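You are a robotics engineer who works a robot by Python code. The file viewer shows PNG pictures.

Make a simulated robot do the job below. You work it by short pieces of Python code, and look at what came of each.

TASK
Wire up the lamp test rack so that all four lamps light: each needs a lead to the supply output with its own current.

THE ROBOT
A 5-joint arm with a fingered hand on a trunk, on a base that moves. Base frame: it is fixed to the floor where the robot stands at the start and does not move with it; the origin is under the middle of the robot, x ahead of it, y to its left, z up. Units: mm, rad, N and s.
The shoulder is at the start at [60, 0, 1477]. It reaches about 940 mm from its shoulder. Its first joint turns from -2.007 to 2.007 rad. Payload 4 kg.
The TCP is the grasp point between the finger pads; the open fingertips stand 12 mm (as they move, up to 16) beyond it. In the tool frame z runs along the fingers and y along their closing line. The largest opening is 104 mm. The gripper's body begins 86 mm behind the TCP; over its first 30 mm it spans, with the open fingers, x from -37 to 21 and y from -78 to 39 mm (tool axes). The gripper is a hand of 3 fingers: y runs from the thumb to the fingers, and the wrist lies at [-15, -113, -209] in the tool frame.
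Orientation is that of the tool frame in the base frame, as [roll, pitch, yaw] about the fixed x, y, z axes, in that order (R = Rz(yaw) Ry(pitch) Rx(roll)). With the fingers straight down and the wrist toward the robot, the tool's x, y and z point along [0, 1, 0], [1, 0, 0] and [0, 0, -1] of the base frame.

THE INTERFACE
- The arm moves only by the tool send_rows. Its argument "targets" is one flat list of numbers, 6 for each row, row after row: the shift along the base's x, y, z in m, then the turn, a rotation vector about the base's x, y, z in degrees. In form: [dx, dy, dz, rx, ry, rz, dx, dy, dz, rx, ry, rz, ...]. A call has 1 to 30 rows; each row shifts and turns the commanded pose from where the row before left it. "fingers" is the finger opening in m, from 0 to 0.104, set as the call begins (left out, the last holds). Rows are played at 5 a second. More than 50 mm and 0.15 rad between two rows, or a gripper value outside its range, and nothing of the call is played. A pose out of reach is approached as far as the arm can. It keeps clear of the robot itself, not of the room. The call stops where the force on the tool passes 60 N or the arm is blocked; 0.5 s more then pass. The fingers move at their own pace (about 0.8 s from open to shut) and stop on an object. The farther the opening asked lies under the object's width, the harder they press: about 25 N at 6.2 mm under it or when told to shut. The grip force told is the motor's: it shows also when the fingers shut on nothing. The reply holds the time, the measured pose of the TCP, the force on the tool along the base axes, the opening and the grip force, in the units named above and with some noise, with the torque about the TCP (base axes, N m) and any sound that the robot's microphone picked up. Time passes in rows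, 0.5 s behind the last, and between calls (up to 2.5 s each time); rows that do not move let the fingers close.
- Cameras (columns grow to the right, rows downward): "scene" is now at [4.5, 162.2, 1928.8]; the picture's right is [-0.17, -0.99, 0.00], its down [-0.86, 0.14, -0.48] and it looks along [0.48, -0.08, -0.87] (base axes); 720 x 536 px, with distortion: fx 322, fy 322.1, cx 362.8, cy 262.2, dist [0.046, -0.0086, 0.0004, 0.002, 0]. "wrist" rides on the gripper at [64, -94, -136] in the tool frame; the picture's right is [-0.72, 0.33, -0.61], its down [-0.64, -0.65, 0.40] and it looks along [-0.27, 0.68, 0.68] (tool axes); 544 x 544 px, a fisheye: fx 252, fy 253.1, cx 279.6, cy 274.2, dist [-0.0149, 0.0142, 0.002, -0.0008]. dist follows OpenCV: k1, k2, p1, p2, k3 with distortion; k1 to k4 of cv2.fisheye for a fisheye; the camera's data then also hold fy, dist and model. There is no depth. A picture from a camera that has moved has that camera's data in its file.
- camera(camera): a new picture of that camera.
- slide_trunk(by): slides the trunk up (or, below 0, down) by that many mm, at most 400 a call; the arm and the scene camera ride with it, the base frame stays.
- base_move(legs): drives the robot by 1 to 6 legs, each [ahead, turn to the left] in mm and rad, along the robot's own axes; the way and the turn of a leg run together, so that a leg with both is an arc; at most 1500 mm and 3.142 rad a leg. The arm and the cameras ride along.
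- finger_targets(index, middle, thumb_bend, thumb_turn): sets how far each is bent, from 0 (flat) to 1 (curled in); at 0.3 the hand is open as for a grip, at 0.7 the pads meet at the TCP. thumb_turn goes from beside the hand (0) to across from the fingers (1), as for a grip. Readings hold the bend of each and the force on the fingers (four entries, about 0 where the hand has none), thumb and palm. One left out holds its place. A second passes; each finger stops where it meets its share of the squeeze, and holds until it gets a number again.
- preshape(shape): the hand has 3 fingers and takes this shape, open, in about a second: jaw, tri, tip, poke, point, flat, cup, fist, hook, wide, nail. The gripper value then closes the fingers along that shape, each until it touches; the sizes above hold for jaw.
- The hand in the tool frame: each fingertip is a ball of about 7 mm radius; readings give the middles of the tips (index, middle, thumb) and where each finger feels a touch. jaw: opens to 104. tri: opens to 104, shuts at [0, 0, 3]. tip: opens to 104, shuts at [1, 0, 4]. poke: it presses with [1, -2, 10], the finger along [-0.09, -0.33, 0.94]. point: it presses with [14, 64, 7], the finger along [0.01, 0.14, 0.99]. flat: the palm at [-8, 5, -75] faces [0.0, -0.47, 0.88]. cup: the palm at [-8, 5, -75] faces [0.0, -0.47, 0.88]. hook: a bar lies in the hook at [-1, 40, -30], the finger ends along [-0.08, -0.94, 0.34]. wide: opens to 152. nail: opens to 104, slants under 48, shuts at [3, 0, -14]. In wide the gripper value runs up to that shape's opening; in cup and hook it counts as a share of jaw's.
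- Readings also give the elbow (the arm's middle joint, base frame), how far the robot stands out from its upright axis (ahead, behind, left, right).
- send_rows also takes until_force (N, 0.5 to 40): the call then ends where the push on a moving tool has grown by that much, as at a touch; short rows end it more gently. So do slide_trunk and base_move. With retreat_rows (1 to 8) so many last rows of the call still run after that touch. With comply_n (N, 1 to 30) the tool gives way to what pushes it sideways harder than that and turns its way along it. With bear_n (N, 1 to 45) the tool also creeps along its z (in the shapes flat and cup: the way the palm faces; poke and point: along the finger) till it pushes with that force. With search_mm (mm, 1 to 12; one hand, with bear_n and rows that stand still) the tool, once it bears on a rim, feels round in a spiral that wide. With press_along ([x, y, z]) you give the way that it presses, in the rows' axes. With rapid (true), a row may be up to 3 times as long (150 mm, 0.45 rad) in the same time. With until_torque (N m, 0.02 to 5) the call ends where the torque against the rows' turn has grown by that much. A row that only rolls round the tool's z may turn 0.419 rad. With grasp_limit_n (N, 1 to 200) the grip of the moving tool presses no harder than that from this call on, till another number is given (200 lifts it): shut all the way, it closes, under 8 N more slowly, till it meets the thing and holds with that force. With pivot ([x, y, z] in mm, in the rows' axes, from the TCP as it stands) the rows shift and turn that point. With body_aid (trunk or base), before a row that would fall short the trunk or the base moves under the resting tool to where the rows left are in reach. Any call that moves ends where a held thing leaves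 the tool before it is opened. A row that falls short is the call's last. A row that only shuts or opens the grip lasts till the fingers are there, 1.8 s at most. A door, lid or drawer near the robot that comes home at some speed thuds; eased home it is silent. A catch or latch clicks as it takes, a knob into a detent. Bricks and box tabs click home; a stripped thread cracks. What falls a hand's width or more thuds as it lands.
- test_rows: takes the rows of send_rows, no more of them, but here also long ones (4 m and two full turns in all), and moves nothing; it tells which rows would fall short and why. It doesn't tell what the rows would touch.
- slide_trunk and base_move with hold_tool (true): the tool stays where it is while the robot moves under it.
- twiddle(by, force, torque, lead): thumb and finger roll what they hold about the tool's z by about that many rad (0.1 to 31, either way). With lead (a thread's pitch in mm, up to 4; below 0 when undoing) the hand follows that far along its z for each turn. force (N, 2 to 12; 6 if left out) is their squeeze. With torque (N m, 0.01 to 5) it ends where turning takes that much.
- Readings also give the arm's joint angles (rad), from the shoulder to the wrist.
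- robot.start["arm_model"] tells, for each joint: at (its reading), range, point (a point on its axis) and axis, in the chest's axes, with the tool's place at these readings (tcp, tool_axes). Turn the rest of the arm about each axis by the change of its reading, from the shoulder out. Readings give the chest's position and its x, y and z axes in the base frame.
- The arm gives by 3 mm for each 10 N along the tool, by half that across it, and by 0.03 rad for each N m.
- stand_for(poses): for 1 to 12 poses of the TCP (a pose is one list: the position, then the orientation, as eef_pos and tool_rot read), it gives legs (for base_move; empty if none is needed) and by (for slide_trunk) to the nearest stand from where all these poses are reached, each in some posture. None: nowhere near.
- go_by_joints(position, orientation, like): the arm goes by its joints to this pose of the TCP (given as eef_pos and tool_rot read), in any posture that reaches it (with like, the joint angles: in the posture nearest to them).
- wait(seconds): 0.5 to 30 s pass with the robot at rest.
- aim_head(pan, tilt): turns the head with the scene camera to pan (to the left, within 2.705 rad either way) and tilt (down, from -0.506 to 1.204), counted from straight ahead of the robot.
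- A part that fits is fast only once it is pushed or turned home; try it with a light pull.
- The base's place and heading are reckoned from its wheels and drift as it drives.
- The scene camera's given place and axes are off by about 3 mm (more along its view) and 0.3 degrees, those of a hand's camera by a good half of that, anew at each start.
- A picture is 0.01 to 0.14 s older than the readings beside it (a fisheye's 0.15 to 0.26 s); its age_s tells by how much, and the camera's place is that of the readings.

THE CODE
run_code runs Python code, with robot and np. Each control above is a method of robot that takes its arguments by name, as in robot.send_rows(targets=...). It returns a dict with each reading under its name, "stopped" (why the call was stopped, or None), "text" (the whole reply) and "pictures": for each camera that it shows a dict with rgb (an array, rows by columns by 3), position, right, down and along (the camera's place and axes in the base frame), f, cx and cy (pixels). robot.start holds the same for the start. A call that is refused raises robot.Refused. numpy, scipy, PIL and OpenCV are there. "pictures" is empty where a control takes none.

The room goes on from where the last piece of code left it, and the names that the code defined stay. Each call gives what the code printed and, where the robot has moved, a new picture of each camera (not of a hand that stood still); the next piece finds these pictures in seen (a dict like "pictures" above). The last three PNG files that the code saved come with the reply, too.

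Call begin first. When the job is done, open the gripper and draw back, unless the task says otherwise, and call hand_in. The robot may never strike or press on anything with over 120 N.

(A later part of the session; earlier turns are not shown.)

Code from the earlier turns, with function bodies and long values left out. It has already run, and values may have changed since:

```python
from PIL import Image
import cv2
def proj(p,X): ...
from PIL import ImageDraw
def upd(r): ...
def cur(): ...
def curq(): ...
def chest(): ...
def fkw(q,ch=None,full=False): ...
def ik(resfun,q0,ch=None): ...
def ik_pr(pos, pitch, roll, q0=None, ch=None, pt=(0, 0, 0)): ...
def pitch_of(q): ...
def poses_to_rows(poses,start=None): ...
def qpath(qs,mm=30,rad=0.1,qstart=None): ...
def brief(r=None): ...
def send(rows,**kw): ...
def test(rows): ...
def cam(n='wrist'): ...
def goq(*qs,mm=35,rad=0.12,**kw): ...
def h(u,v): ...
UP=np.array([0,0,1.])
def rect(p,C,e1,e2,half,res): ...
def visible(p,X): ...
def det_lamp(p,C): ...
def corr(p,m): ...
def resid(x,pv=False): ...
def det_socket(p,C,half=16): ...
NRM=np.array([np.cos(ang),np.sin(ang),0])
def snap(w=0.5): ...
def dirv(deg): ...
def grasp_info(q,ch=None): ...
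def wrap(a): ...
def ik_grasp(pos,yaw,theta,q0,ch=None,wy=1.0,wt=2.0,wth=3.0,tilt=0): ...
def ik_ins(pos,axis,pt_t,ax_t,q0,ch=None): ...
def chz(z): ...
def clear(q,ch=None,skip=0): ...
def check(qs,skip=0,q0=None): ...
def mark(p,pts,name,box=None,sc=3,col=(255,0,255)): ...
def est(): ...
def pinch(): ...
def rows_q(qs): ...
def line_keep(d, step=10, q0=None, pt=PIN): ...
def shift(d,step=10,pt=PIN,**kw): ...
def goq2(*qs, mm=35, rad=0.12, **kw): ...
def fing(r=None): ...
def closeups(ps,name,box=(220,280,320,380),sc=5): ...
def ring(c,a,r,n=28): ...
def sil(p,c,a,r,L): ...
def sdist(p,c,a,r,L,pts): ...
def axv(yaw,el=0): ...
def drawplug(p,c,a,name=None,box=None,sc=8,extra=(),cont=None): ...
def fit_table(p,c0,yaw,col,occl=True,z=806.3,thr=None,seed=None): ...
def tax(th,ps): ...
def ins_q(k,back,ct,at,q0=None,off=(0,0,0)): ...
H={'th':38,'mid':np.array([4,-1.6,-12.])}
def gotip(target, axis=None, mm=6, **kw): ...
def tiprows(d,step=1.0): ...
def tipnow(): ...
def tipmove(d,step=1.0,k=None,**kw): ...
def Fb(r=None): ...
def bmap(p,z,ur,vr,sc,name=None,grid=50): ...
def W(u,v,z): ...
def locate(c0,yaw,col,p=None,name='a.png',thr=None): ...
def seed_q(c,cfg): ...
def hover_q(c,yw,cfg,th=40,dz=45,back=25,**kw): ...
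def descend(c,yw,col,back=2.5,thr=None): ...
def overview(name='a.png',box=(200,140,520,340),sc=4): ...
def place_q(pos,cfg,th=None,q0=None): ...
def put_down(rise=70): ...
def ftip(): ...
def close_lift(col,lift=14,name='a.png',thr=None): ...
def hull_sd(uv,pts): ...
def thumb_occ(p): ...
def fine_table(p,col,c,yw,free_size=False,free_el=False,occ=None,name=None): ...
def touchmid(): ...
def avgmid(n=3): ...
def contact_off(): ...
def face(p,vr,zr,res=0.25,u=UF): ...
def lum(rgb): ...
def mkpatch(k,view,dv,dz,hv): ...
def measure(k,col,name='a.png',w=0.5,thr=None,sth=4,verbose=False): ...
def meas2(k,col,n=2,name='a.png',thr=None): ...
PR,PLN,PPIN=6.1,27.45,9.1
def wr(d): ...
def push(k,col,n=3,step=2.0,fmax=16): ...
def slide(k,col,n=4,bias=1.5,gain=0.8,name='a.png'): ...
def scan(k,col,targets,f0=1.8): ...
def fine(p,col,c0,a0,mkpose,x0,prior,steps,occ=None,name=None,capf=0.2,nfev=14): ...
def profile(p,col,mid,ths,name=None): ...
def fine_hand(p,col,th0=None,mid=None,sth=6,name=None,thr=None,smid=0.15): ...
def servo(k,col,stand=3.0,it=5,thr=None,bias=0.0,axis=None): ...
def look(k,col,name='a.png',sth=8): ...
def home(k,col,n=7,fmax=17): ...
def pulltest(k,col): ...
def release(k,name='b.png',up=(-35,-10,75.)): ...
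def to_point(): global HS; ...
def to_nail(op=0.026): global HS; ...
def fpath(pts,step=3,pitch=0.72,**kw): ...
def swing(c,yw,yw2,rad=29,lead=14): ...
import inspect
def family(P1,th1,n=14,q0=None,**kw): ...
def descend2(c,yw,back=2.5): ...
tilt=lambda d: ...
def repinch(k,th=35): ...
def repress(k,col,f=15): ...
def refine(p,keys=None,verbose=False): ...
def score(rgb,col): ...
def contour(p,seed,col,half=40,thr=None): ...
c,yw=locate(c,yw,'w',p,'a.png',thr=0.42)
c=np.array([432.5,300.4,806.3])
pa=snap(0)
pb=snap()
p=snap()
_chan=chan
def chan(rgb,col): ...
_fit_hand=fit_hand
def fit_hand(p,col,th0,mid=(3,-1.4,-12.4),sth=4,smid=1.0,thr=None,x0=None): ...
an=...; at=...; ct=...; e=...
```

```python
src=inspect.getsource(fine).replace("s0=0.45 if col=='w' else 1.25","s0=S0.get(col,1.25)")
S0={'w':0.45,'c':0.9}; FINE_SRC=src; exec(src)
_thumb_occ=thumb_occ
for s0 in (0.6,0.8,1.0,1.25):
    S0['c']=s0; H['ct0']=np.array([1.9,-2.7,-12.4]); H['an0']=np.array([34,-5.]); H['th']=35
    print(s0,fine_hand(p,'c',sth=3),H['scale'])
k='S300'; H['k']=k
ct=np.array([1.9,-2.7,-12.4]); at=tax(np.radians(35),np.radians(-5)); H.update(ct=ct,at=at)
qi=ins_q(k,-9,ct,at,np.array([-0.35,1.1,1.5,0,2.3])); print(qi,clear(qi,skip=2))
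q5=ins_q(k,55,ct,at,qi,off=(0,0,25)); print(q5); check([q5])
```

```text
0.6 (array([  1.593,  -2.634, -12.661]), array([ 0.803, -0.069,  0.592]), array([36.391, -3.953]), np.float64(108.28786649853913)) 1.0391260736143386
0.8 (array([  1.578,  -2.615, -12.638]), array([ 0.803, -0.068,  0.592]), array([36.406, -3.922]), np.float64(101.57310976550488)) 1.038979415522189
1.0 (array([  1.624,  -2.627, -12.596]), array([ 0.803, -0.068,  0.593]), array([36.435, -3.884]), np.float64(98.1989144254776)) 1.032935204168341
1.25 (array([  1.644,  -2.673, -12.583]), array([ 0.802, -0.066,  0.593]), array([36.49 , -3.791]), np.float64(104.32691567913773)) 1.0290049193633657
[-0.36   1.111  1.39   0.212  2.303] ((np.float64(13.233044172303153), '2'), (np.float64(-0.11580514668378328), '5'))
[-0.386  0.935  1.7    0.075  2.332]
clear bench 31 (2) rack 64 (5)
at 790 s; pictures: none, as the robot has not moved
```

```python
S0['c']=0.95
r=shift([0,0,25],12)
goq2(q5,mm=20,rad=0.08); brief(); fing(); print(avgmid())
H['ct0']=np.array([1.8,-2.7,-12.5]); H['an0']=np.array([35,-4.]); H['th']=35
p=measure(k,'c',verbose=True); print(fine_hand(p,'c',sth=8,name='b.png'),H['scale']); o=profile(p,'c',H['mid'],range(22,48,3))
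```

```text
t 795.6 pos [637.9, 251.5, 858.9] q [-0.387  0.935  1.7    0.073  2.332] F [-0.1, 0.2, -0.1] open 4.8 grip 16.6  
  tips [3.0, 8.9, -12.7] [4.2, -12.2, -14.4] touch [[2.7, 3.6, -10.7], None, [3.4, -7.6, -11.9]] ff [13.6, 0.0, 0.1, 0.1, 13.7, 0.0] open 4.8 grip 16.6
[  2.833  -2.    -11.6  ]
refine ['S150', 'S300', 'S500', 'S700', 'L700'] [-0.179 -3.007  0.178] [-0.068 -0.002 -0.171] rms 0.025
hand [  1.646  -2.635 -11.885] [34.277 -0.996] 74.01 | tip-sock [-55.299  -1.045  23.162] | sockdet [-0.166 -0.336 -0.171] 0.92 | axis L,U [-2.91  -2.792] | cam-face 91.5
(array([  1.646,  -2.635, -11.885]), array([ 0.826, -0.017,  0.563]), array([34.272, -0.992]), np.float64(73.98206397728782)) 1.0277151795538073
 th 22 psi -8.6 scale 1.009 cost 100.2
 th 25 psi -7.1 scale 1.003 cost 82.3
 th 28 psi -5.1 scale 0.999 cost 80.7
 th 31 psi -3.1 scale 0.999 cost 79.7
 th 34 psi -1.1 scale 1.027 cost 72.2
 th 37 psi -0.8 scale 1.039 cost 113.6
 th 40 psi -0.8 scale 1.038 cost 184.9
 th 43 psi -0.8 scale 1.038 cost 259.5
 th 46 psi -0.8 scale 1.036 cost 341.2
at 798 s; pictures: scene, wrist, a.png, b.png
```

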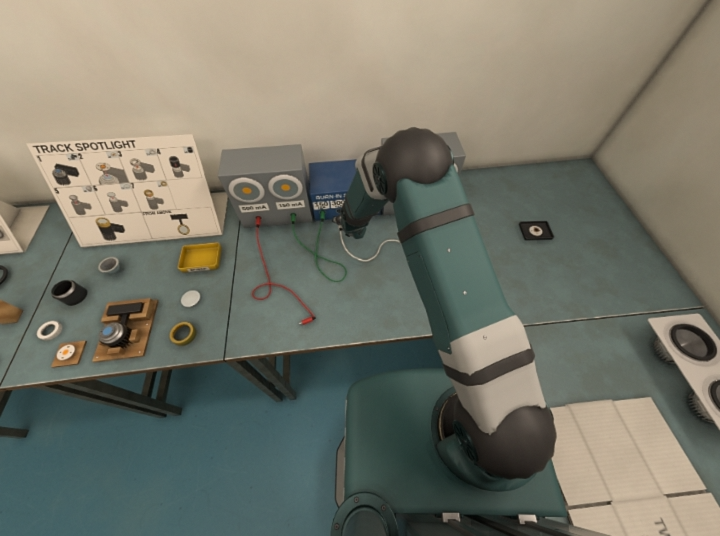

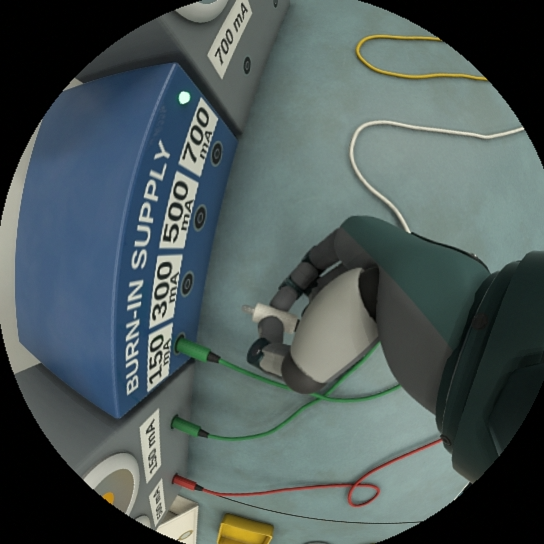

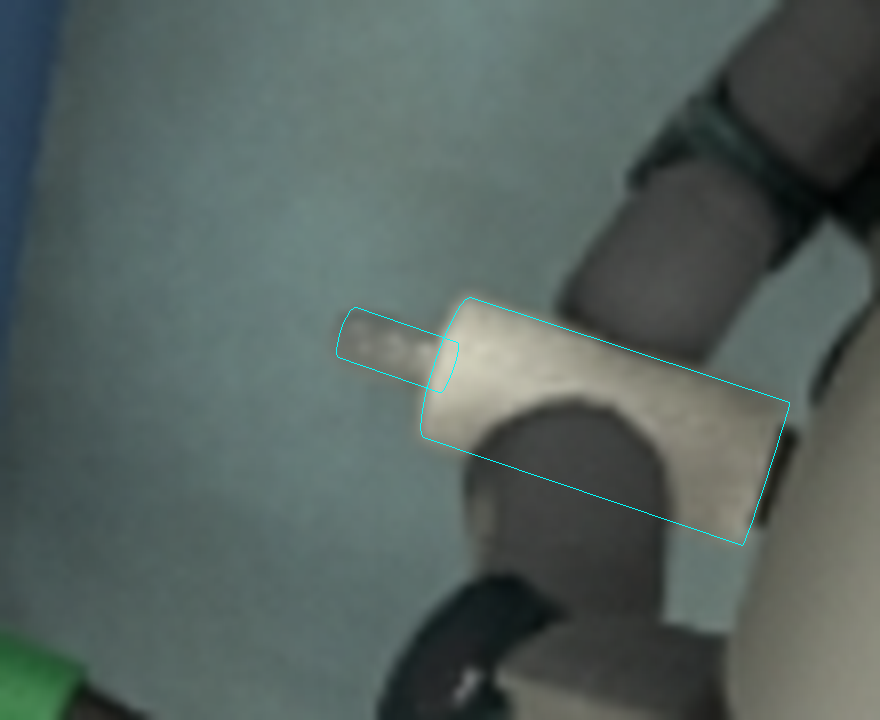

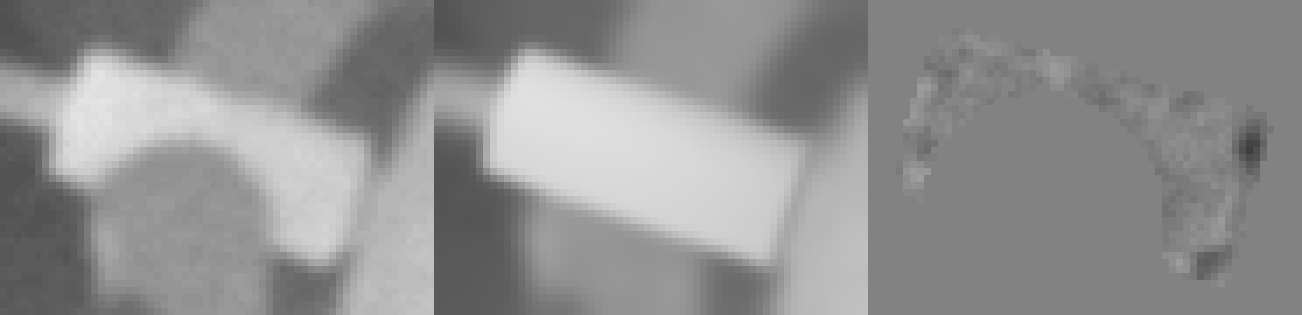

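```python
ims=[snap(0.5)['rgb'].astype(np.float32) for i in range(4)]; av=np.mean(ims,0)
box=(236,292,306,342); z=av[box[1]:box[3],box[0]:box[2]]
Z=cv2.resize(np.clip((z-40)*1.6,0,255).astype(np.uint8),None,fx=16,fy=16,interpolation=cv2.INTER_LANCZOS4); Image.fromarray(Z).save('a.png')
pz=dict(p); pz['rgb']=av.round().astype(np.uint8)
outs=[]
for th,psi in ((28,-5.1),(34.3,-1),(40,2.8)):
    a=tax(np.radians(th),np.radians(psi)); im=Image.fromarray(Z); d=ImageDraw.Draw(im); cw=p['tcp']+p['R']@H['ct']; aw=p['R']@a
    for cc_,r_ in ((cw+aw*PLN/2*1.01,PR*1.01),(cw-aw*PLN/2*1.01,PR*1.01)):
        uv=(proj(p,ring(cc_,aw,r_,48))-box[:2]+0.5)*16; d.line([tuple(x) for x in np.vstack([uv,uv[:1]])],fill=(255,0,0))
    outs.append(np.array(im)[50:750,150:1050])
Image.fromarray(np.vstack(outs)).resize((600,1400)).save('b.png')
```

```text
at 800 s; pictures: scene, wrist, a.png, b.png
```

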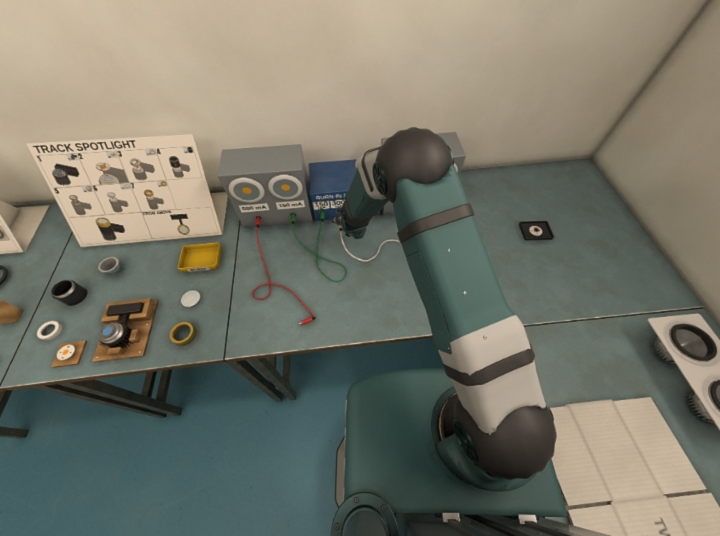

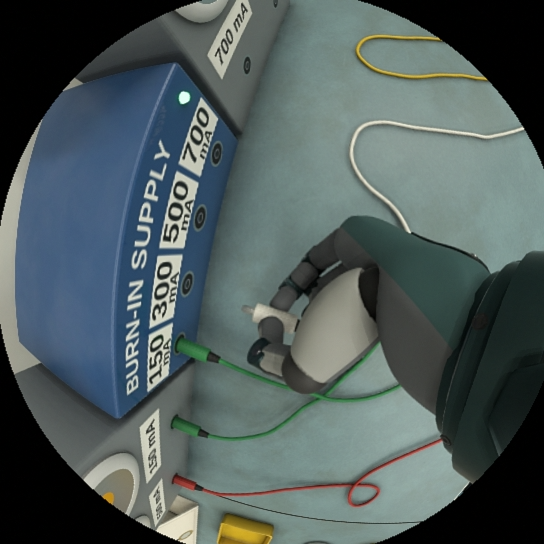

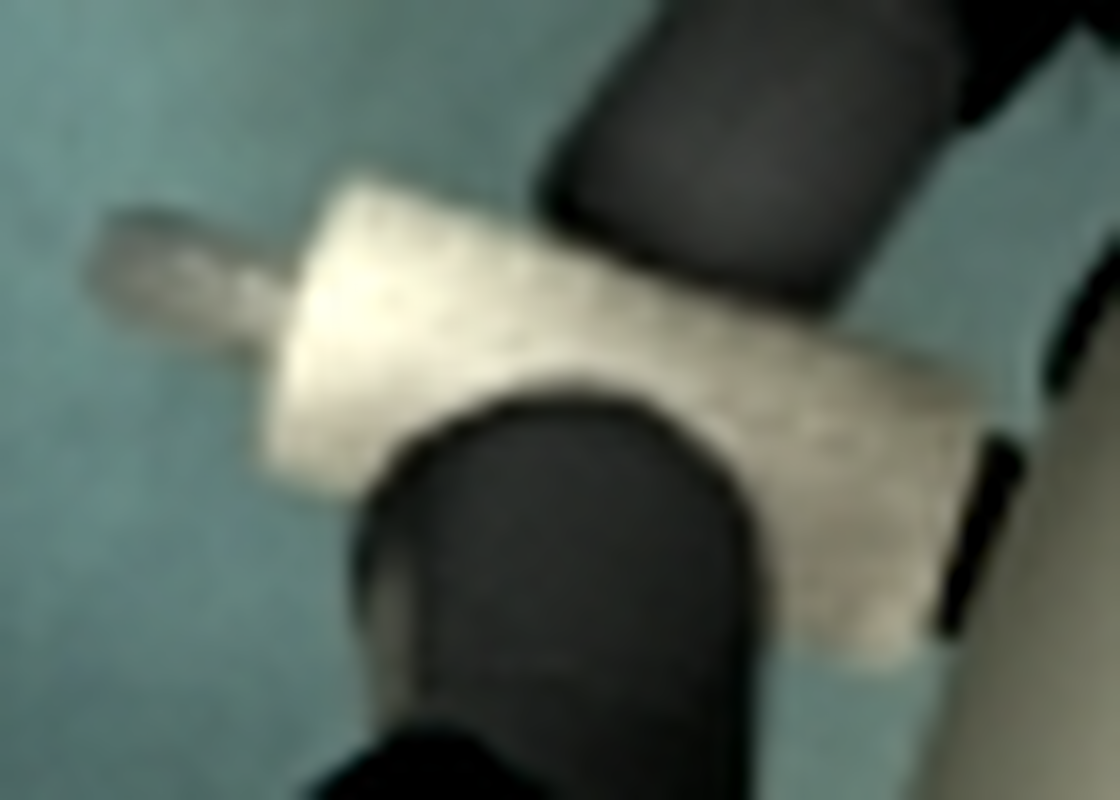

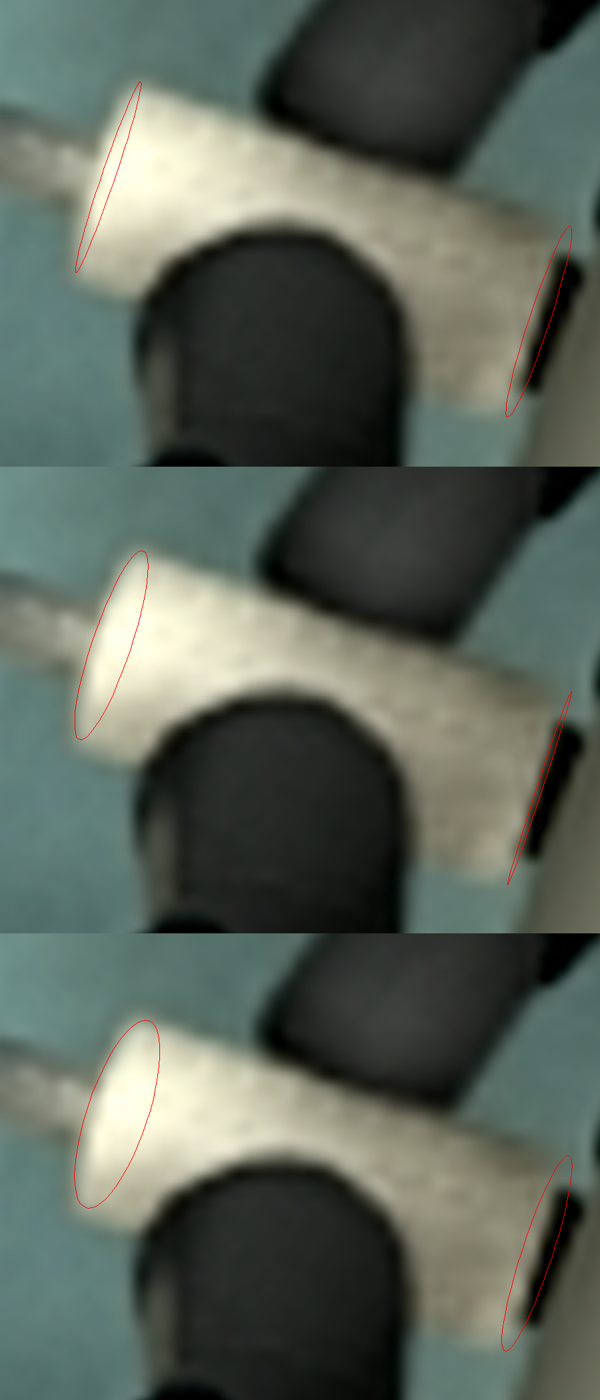

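```python
H['th']=33; H['ct0']=H['ct'].copy(); H['an0']=np.array([33,-1.8]); ps=[]
_fine_hand=fine_hand
def fine_hand(p,col,th0=None,mid=None,sth=6,name=None,thr=None,smid=0.15):
    if col=='c': sth=min(sth,H.get('sthc',0.4))
    out=_fine_hand(p,col,th0,mid,sth,name,thr,smid)
    if col=='c': H['ct0']=out[0].copy(); H['an0']=out[2].copy()
    return out
p=measure(k,'c'); gotip(H['sock']-NRM*12); avgmid(3); print(H['mid'])
ok=servo(k,'c',stand=3.0)
```

```text
hand [  1.756  -2.734 -11.663] [33.182 -2.26 ] 86.26 | tip-sock [-55.047  -0.923  23.825] | sockdet [-0.166 -0.336 -0.171] 0.92 | axis L,U [-2.975 -1.119] | cam-face 91.5
clear [(15, '2'), (22, '5')]
[  2.85   -2.3   -11.233]
hand [  1.88   -2.956 -11.295] [32.901 -3.668] 67.17 | tip-sock [-10.547   0.19   -0.303] | sockdet [-0.26  -0.24  -0.147] 0.84 | axis L,U [0.502 1.25 ] | cam-face 48.2
hand [  1.927  -2.826 -11.362] [32.782 -3.623] 62.63 | tip-sock [-10.543   0.006  -0.323] | sockdet [-0.26  -0.24  -0.147] 0.84 | axis L,U [0.383 1.295] | cam-face 48.2
   w 0.01 ray 0.33 ang 1.3 scale 1.009
clear [(14, '2'), (14, '5')]
hand [  1.983  -3.109 -11.143] [32.187 -0.558] 65.81 | tip-sock [-4.559 -0.787 -1.122] | sockdet [-0.233 -0.244 -0.131] 0.89 | axis L,U [-2.075 -0.61 ] | cam-face 42.5
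hand [  1.56   -3.368 -11.22 ] [31.574  1.283] 70.2 | tip-sock [-4.966 -1.145 -1.421] | sockdet [-0.233 -0.244 -0.131] 0.88 | axis L,U [-3.737 -1.614] | cam-face 42.4
   w -1.27 ray 0.97 ang 3.1 scale 1.022
clear [(15, '2'), (16, '5')]
hand [  1.497  -3.441 -11.228] [32.075  1.611] 120.33 | tip-sock [-2.466 -0.233 -0.292] | sockdet [-0.279 -0.29  -0.147] 0.85 | axis L,U [-0.727 -1.177] | cam-face 40.5
hand [  1.539  -3.447 -11.203] [31.979  1.76 ] 113.67 | tip-sock [-2.412 -0.294 -0.271] | sockdet [-0.279 -0.29  -0.147] 0.85 | axis L,U [-0.901 -1.222] | cam-face 40.5
   w -0.33 ray 0.21 ang 1.4 scale 1.043
aligned
at 809 s; pictures: scene, wrist, a.png
```

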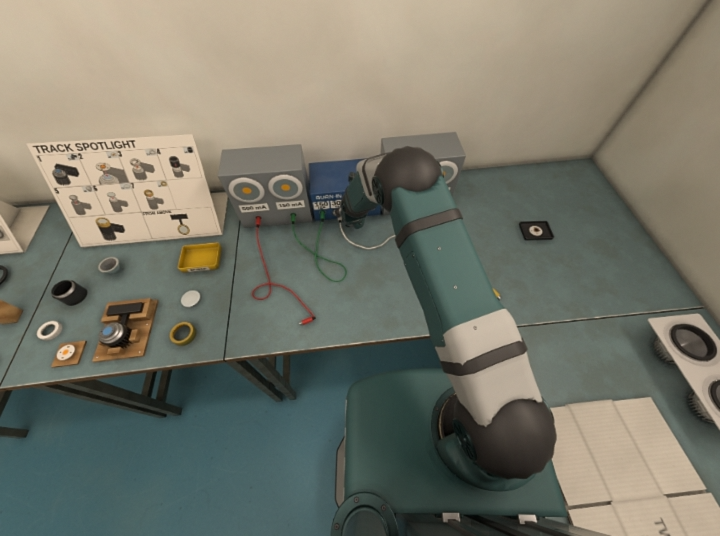

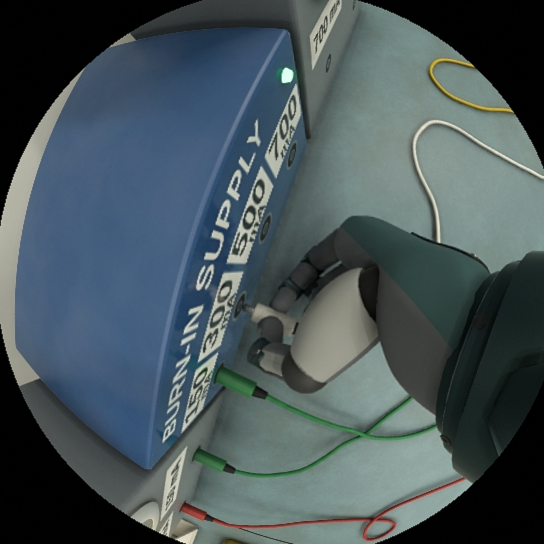

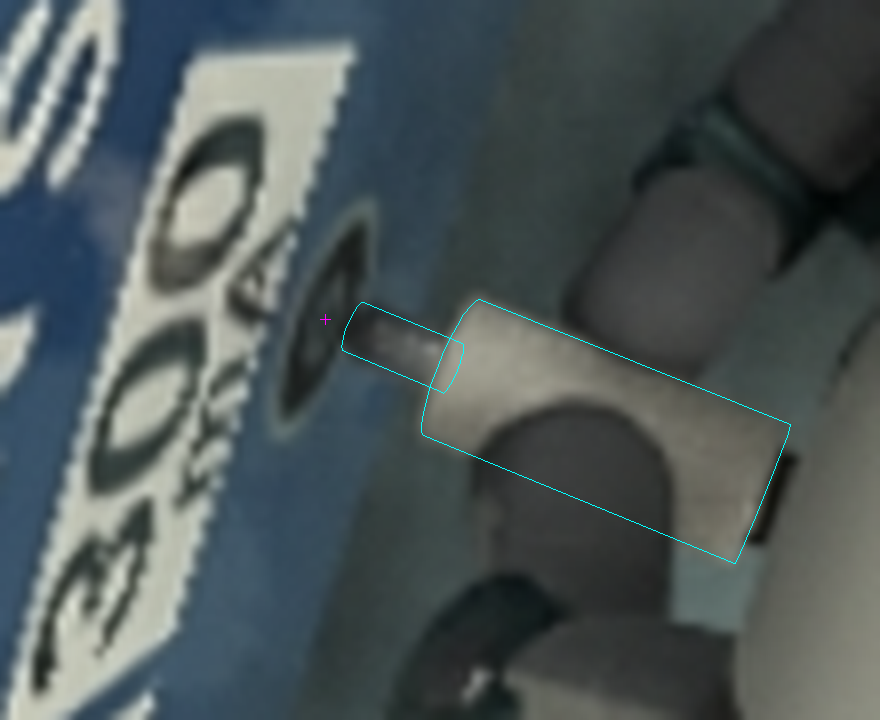

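```python
tipmove([6,0.2,0],0.6,until_force=2); p=look(k,'c'); fing(); print(Fb())
```

```text
moved; F(N,L,U) [-1.144  0.54  -0.5  ] tip [ 0.283 -0.415  1.116] open 4.1 grip 13.9 stopped in row 9: the force on the tool changed by as much as was asked; the commanded pose now lies on the row's line, as far along as the tool got []
  look: tip [ 0.159 -0.556  0.599] ctr [-22.666  -0.566   0.764] axis [ 0.  -0.4] hand [  1.4  -3.3 -11.4] [32.2  0.5] F [-0.477 -0.195 -0.33 ] cam 37.5
  tips [3.6, 8.4, -13.5] [3.1, -13.1, -15.6] touch [[1.9, 3.8, -10.0], None, [3.6, -7.8, -10.2]] ff [12.9, 0.1, 0.0, 0.1, 12.3, 0.0] open 4.1 grip 14.6
[-0.477 -0.195 -0.33 ]
at 811 s; pictures: scene, wrist, a.png
```

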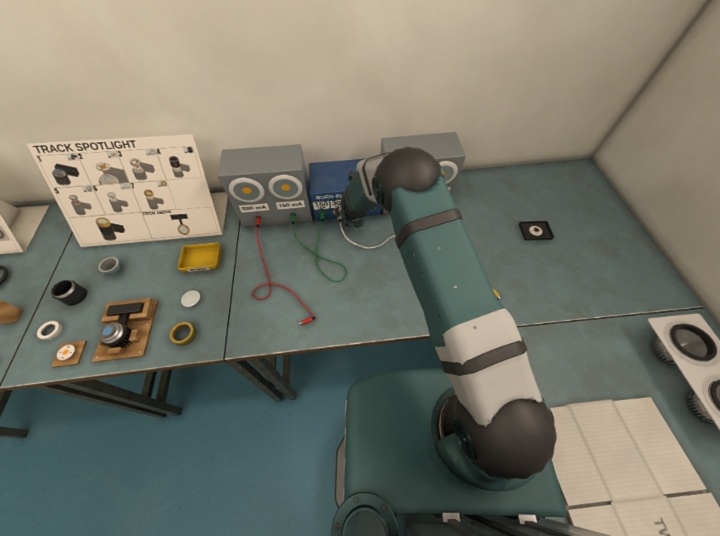

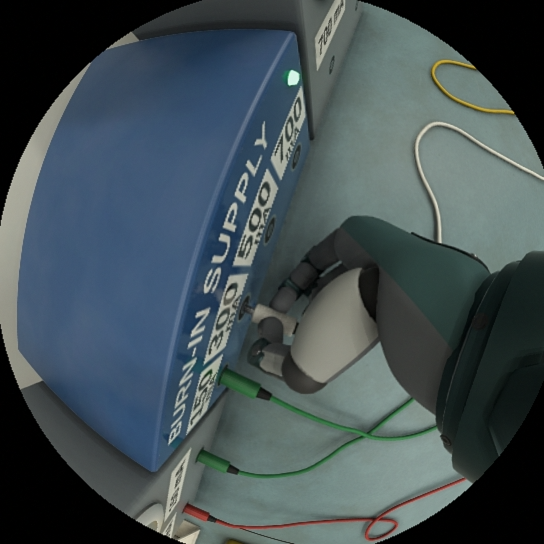

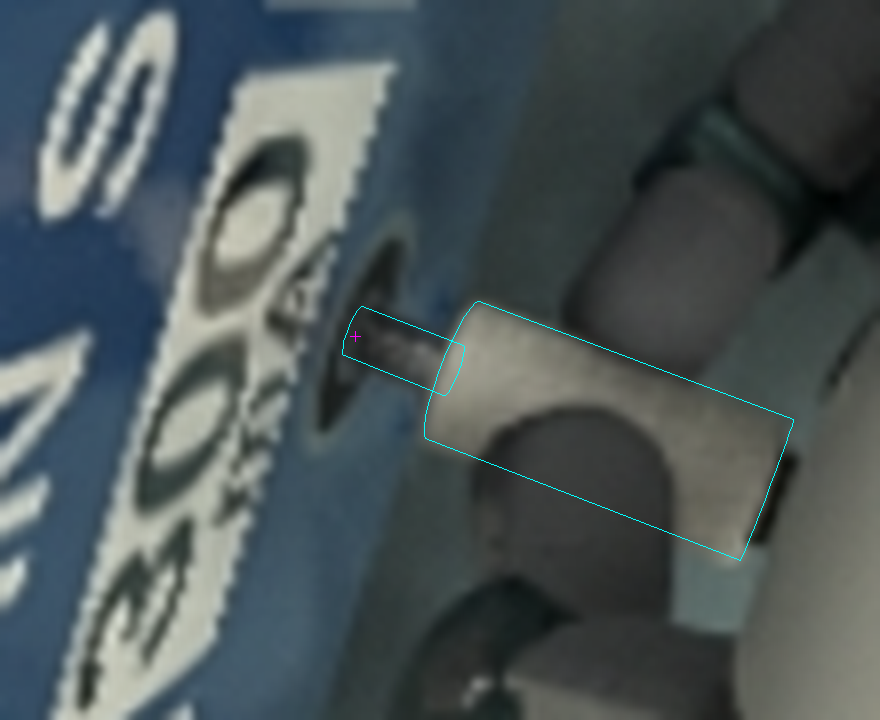

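```python
tipmove([2.0,0.4,-0.4],0.5,until_force=2.5); p=look(k,'c'); fing(); print(Fb())
```

```text
moved; F(N,L,U) [ 0.012  0.099 -0.4  ] tip [ 0.772 -0.549 -0.272] open 3.5 grip 22.0 stopped in row 5: the force on the tool changed by as much as was asked; the commanded pose now lies on the row's line, as far along as the tool got []
  look: tip [ 0.522 -0.483 -0.134] ctr [-22.3    -0.745  -0.355] axis [0.7 0.6] hand [  1.3  -3.4 -11.3] [32.  -0.6] F [0.189 0.4   0.1  ] cam 37.2
  tips [2.7, 8.6, -13.4] [3.1, -13.1, -15.6] touch [[1.0, 4.1, -9.9], None, [1.7, -7.9, -9.8]] ff [11.7, 0.1, 0.1, 0.0, 11.2, 0.1] open 3.5 grip 9.5
[0.189 0.4   0.1  ]
at 813 s; pictures: scene, wrist, a.png
```

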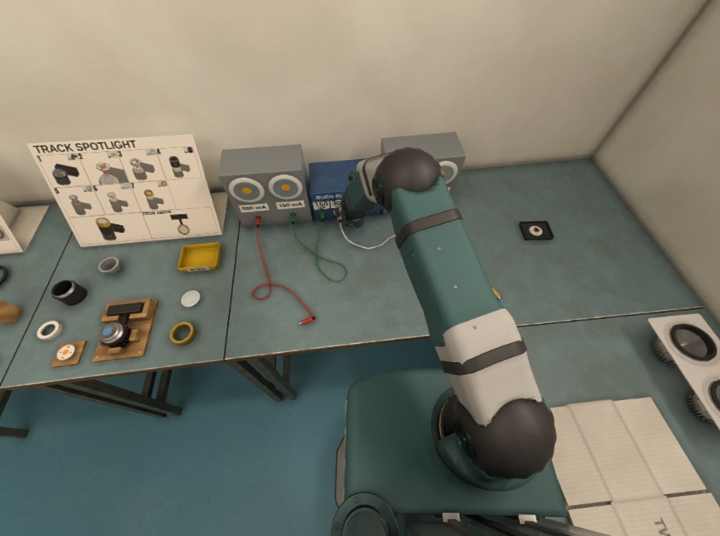

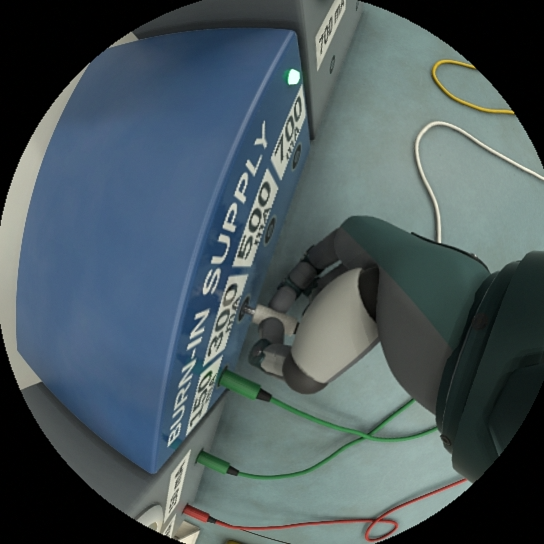

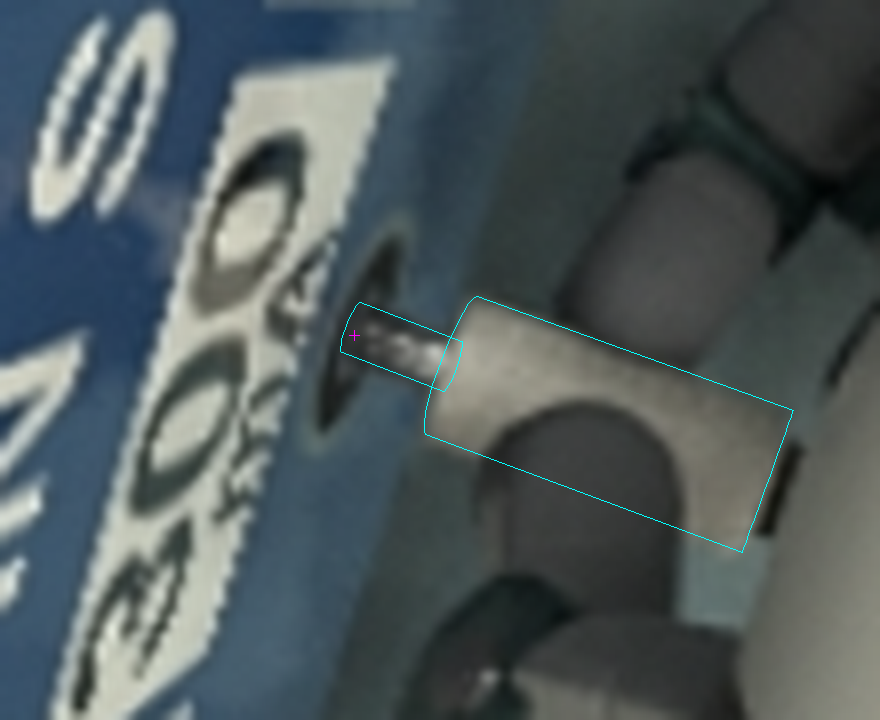

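```python
tipmove([1.6,0.3,0],0.5); p=look(k,'c'); fing(); print(Fb())
```

```text
moved; F(N,L,U) [0.282 0.671 0.8  ] tip [ 1.731 -1.072  1.197] open 3.5 grip 14.0  []
  look: tip [ 0.659 -0.546  0.868] ctr [-22.165  -0.375   0.983] axis [-0.4 -0.3] hand [ -0.   -3.9 -11.8] [31.8  0.7] F [-1.207 -0.067  0.07 ] cam 35.6
  tips [2.7, 8.2, -13.0] [2.9, -12.9, -15.1] touch [[1.9, 4.8, -7.8], None, [0.8, -7.7, -9.0]] ff [10.9, 0.1, 0.1, 0.0, 10.7, 0.0] open 3.7 grip 9.5
[-1.207 -0.067  0.07 ]
at 815 s; pictures: scene, wrist, a.png
```

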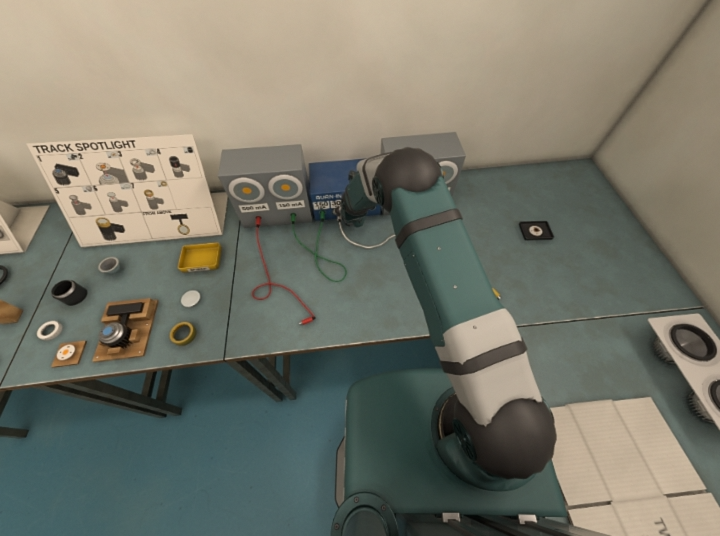

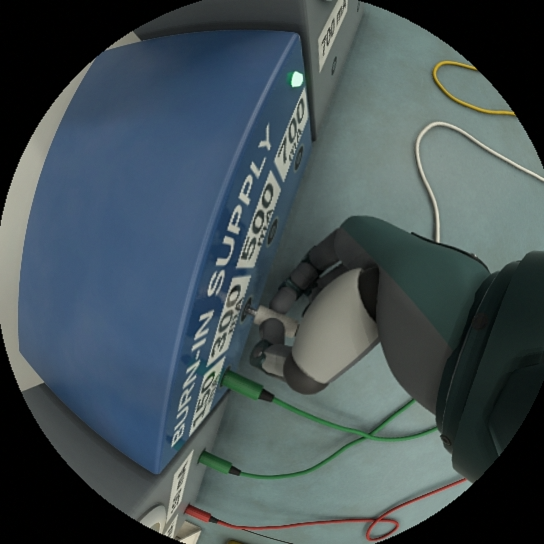

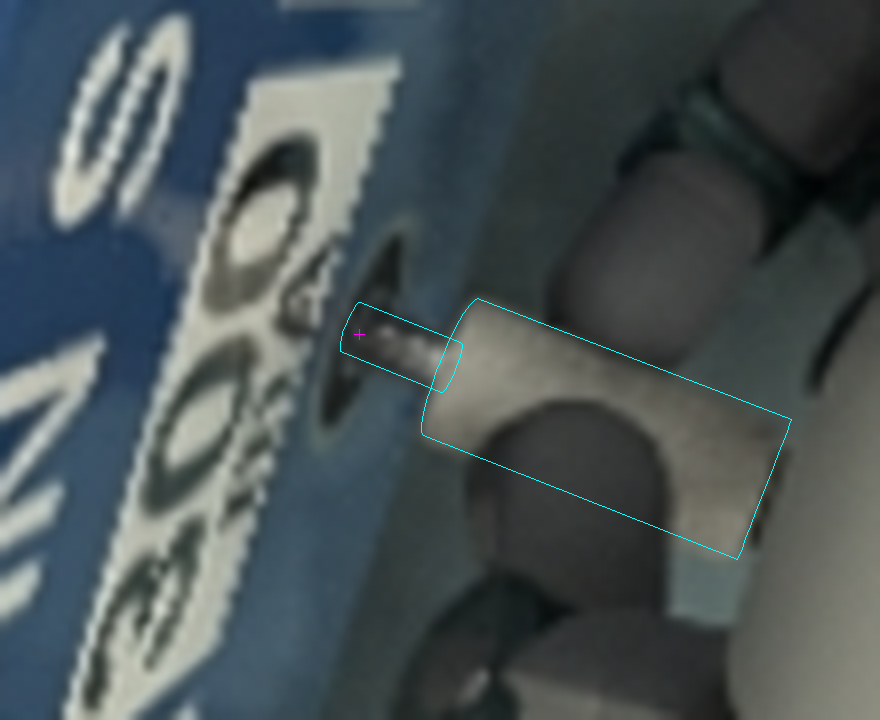

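```python
r=send(tiprows([-25,0,3],6),grasp_limit_n=7,fingers=0); fing()
q=place_q(np.array([440,290,828.]),1,th=40); qm=place_q(np.array([520,270,845.]),1,th=40); check([qm,q])
r=goq2(qm,q,mm=30,rad=0.12); brief(); fing(); p=snap(); closeups([p],'a.png',box=(220,270,330,370),sc=6)
```

```text
tips [3.2, 9.4, -13.3] [3.2, -12.8, -15.4] touch [[-0.6, 3.8, -8.8], None, [0.7, -7.9, -9.6]] ff [3.5, 0.0, 0.0, 0.0, 3.5, 0.0] open 5.0 grip 3.8
place q [-0.584  1.03   2.245 -1.046  0.949] {'yaw': 83.0, 'theta': 40.0, 'ytilt': 0.0}
place q [-0.47   0.987  2.114 -0.871  0.949] {'yaw': 76.4, 'theta': 40.0, 'ytilt': -0.0}
clear bench 14 (2) rack 35 (5)
t 820.7 pos [441.7, 298.5, 814.2] q [-0.583  1.031  2.239 -1.045  0.946] F [-0.2, 0.3, 0.4] open 5.0 grip 5.0  
  tips [4.2, 8.1, -13.3] [3.2, -12.8, -15.4] touch [[1.1, 4.4, -9.2], None, [1.5, -8.0, -8.8]] ff [4.6, 0.1, 0.0, 0.0, 4.6, 0.1] open 5.0 grip 5.0
at 821 s; pictures: scene, wrist, a.png
```

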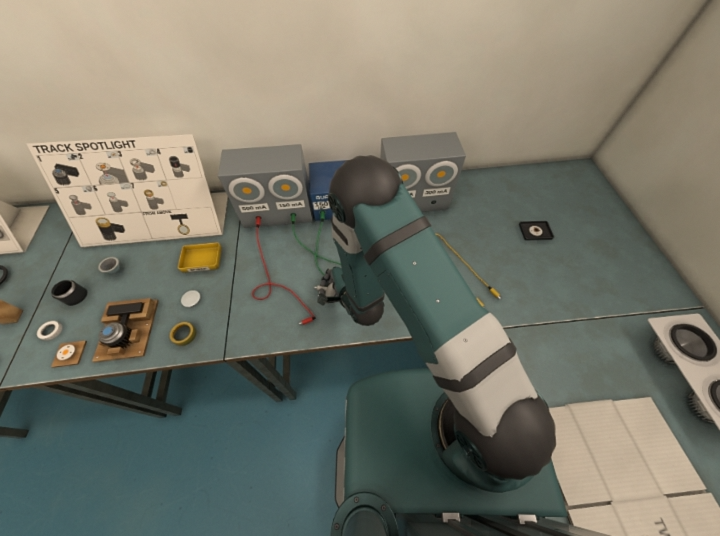

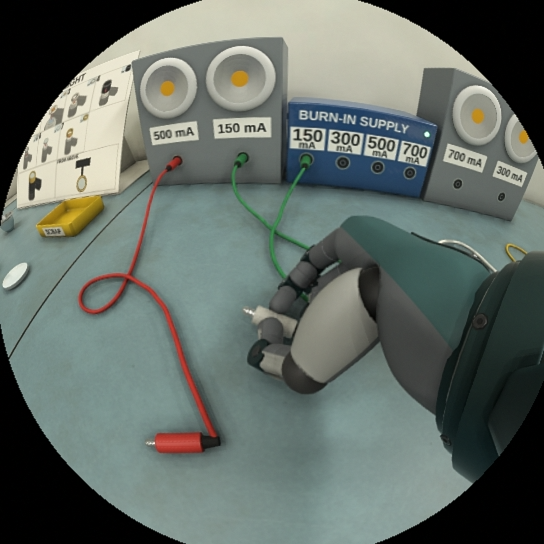

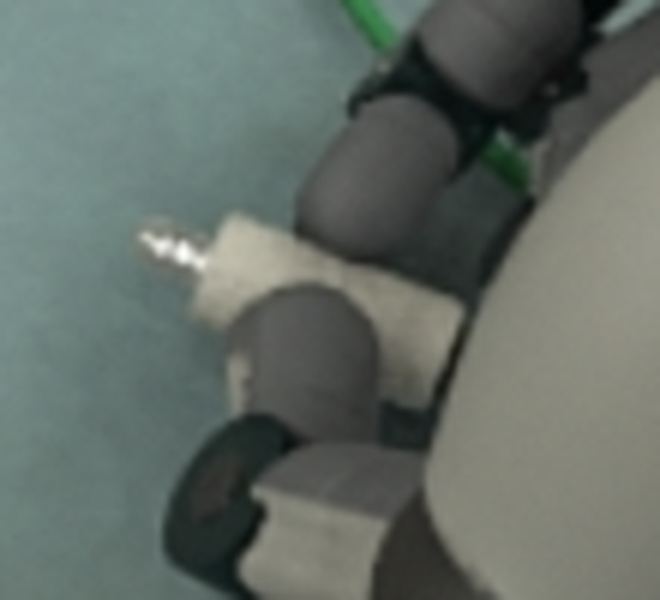

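```python
r=shift([0,0,-22],1.5,until_force=2.2); brief(); fing(); print(pinch()); pa=snap()
r=upd(robot.send_rows(targets=[0,0,0.001,0,0,0]+[0]*12,fingers=0.024)); fing(); pb=snap()
r=shift([0,0,16],3); r=shift(-axv(np.radians(85))*20-dirv(-10)*8+UP*2,5); p=snap()
closeups([pa,pb,p],'b.png',box=(200,270,330,370),sc=4)
c,yw=locate(np.array([437,291,806.3]),92,'w',p,'a.png',thr=0.42)
```

```text
t 824.2 pos [441.6, 298.1, 801.3] q [-0.585  1.079  2.211 -1.063  0.946] F [-0.1, 0.0, 1.6] open 4.3 grip 3.8 STOP: stopped in row 12: the force on the tool changed by as much as was asked; the commanded pose now lies on the row's line, as far along as the tool got
  tips [4.2, 8.1, -13.3] [3.2, -12.8, -15.4] touch [[-0.1, 4.2, -9.6], None, [0.1, -7.7, -9.1]] ff [4.7, 0.0, 0.0, 0.1, 5.2, 0.0] open 4.3 grip 3.8
[440.734 291.035 813.551]
  tips [2.7, 19.1, -13.7] [2.7, -20.1, -15.5] touch None ff [0.0, 0.0, 0.0, 0.0, 0.0, 0.0] open 24.8 grip 0.1
plug [436.52  293.899 806.3  ] bench [468.468 239.716 806.3  ] yaw 96.2
at 830 s; pictures: scene, wrist, b.png, a.png
```

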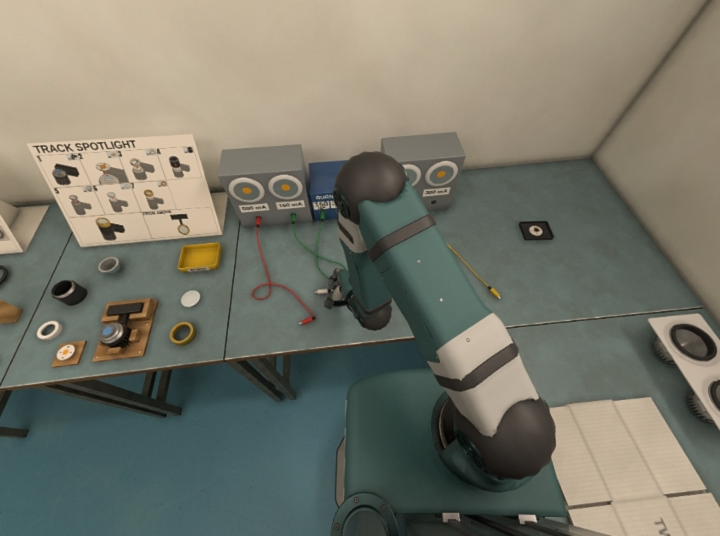

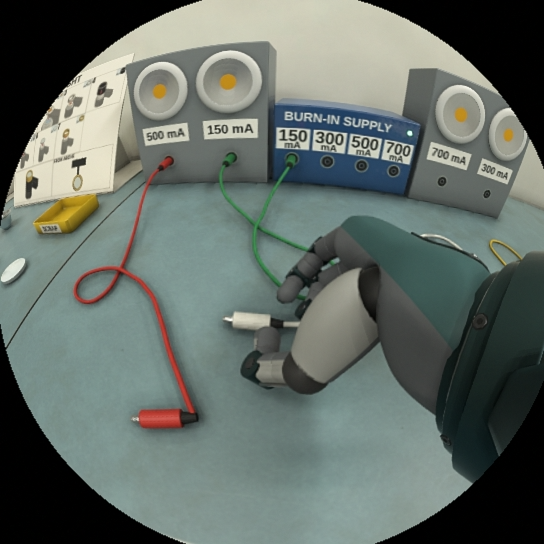

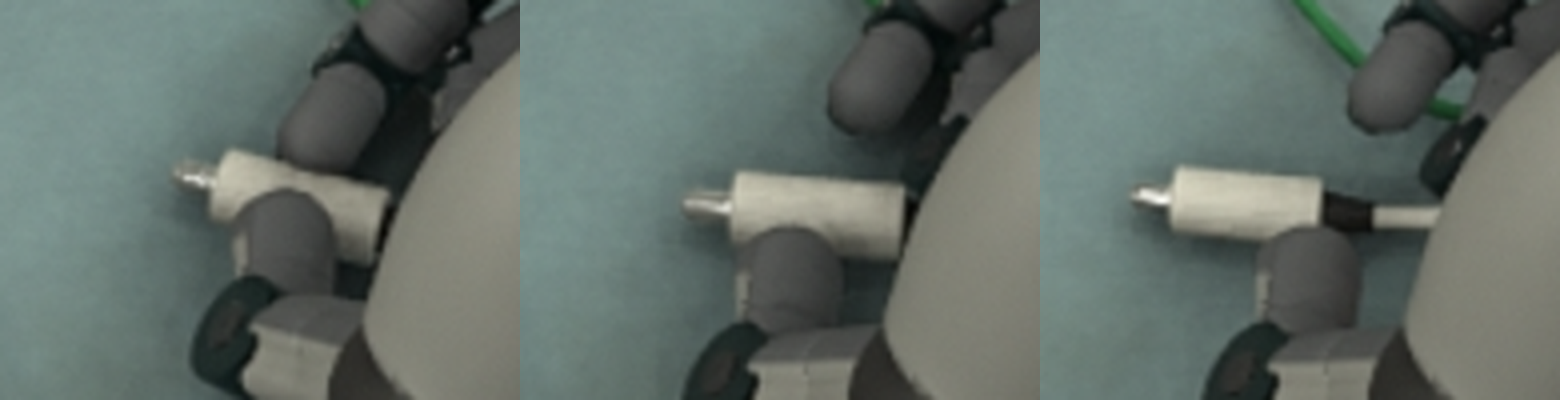

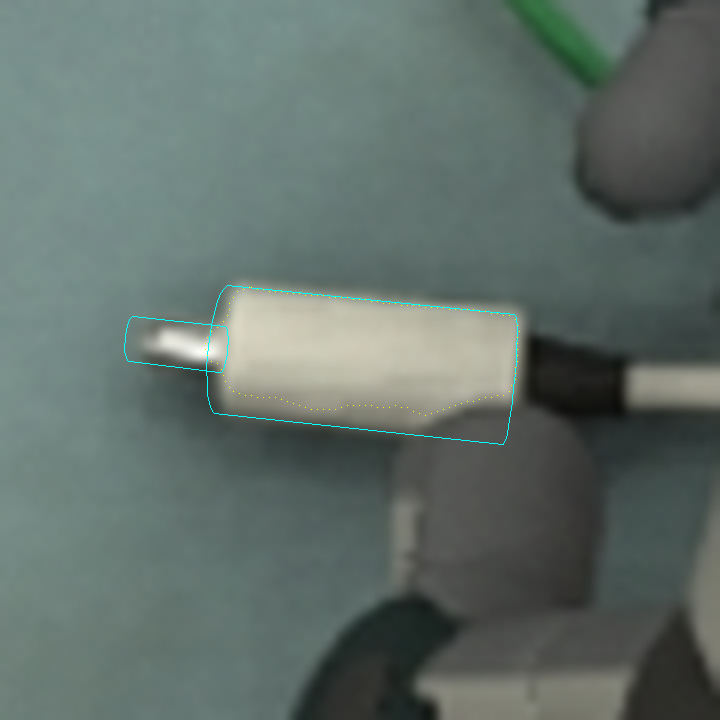

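```python
c=np.array([436.6,293.2,806.3]); descend2(c,yw,back=4.5)
r=upd(robot.send_rows(targets=[0]*6*3,bear_n=3,press_along=[0,0,-1])); pa=snap(0); fing()
r=upd(robot.send_rows(targets=[0]*6*5,fingers=0,grasp_limit_n=5,bear_n=3,press_along=[0,0,-1])); brief(); fing()
pb=snap(); print(pinch())
r=shift([0,0,10],3); fing(); print(avgmid(3)); pc=snap(0)
closeups([pa,pb,pc],'a.png',box=(220,270,330,370),sc=4)
```

```text
corr [-0.873 -0.216  0.   ] {'yaw': np.float64(83.04400036398268), 'theta': np.float64(40.11689022760883), 'ytilt': np.float64(0.1267232402076138)}
t 833.3 pos [439.3, 295.8, 797.1] q [-0.586  1.089  2.211 -1.073  0.949] F [-0.3, -0.2, 0.6] open 25.0 grip 0.1 STOP: stopped in row 7: the force on the tool changed by as much as was asked; the commanded pose now lies on the row's line, as far along as the tool got
  tips [3.2, 20.3, -13.8] [2.7, -20.1, -15.5] touch [None, [-11.7, 4.1, -23.5], None] ff [0.1, 1.1, 0.0, 0.1, 0.0, 0.0] open 25.0 grip 0.1
pinch [438.535 289.443 809.958]
  tips [3.2, 20.3, -13.8] [2.7, -20.1, -15.5] touch [None, [-11.9, 4.2, -23.2], None] ff [0.0, 1.9, 0.1, 0.1, 0.0, 0.0] open 25.0 grip 0.0
t 837.0 pos [439.0, 296.1, 794.8] q [-0.586  1.094  2.21  -1.077  0.949] F [-0.44, -0.15, 3.63] open 8.4 grip 5.8  
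  tips [2.6, 9.9, -14.3] [2.4, -14.3, -15.2] touch [[2.2, 5.9, -14.4], None, [2.5, -10.0, -11.4]] ff [4.1, 0.0, 0.0, 0.0, 4.8, 0.0] open 8.4 grip 5.8
[438.018 289.369 808.074]
  tips [3.4, 10.0, -12.9] [2.3, -15.5, -15.3] touch [[2.1, 5.1, -14.4], None, [4.1, -8.7, -14.4]] ff [2.4, 0.0, 0.0, 0.0, 2.6, 0.1] open 9.4 grip 3.2
[  3.333  -1.7   -14.067]
at 840 s; pictures: scene, wrist, a.png
```

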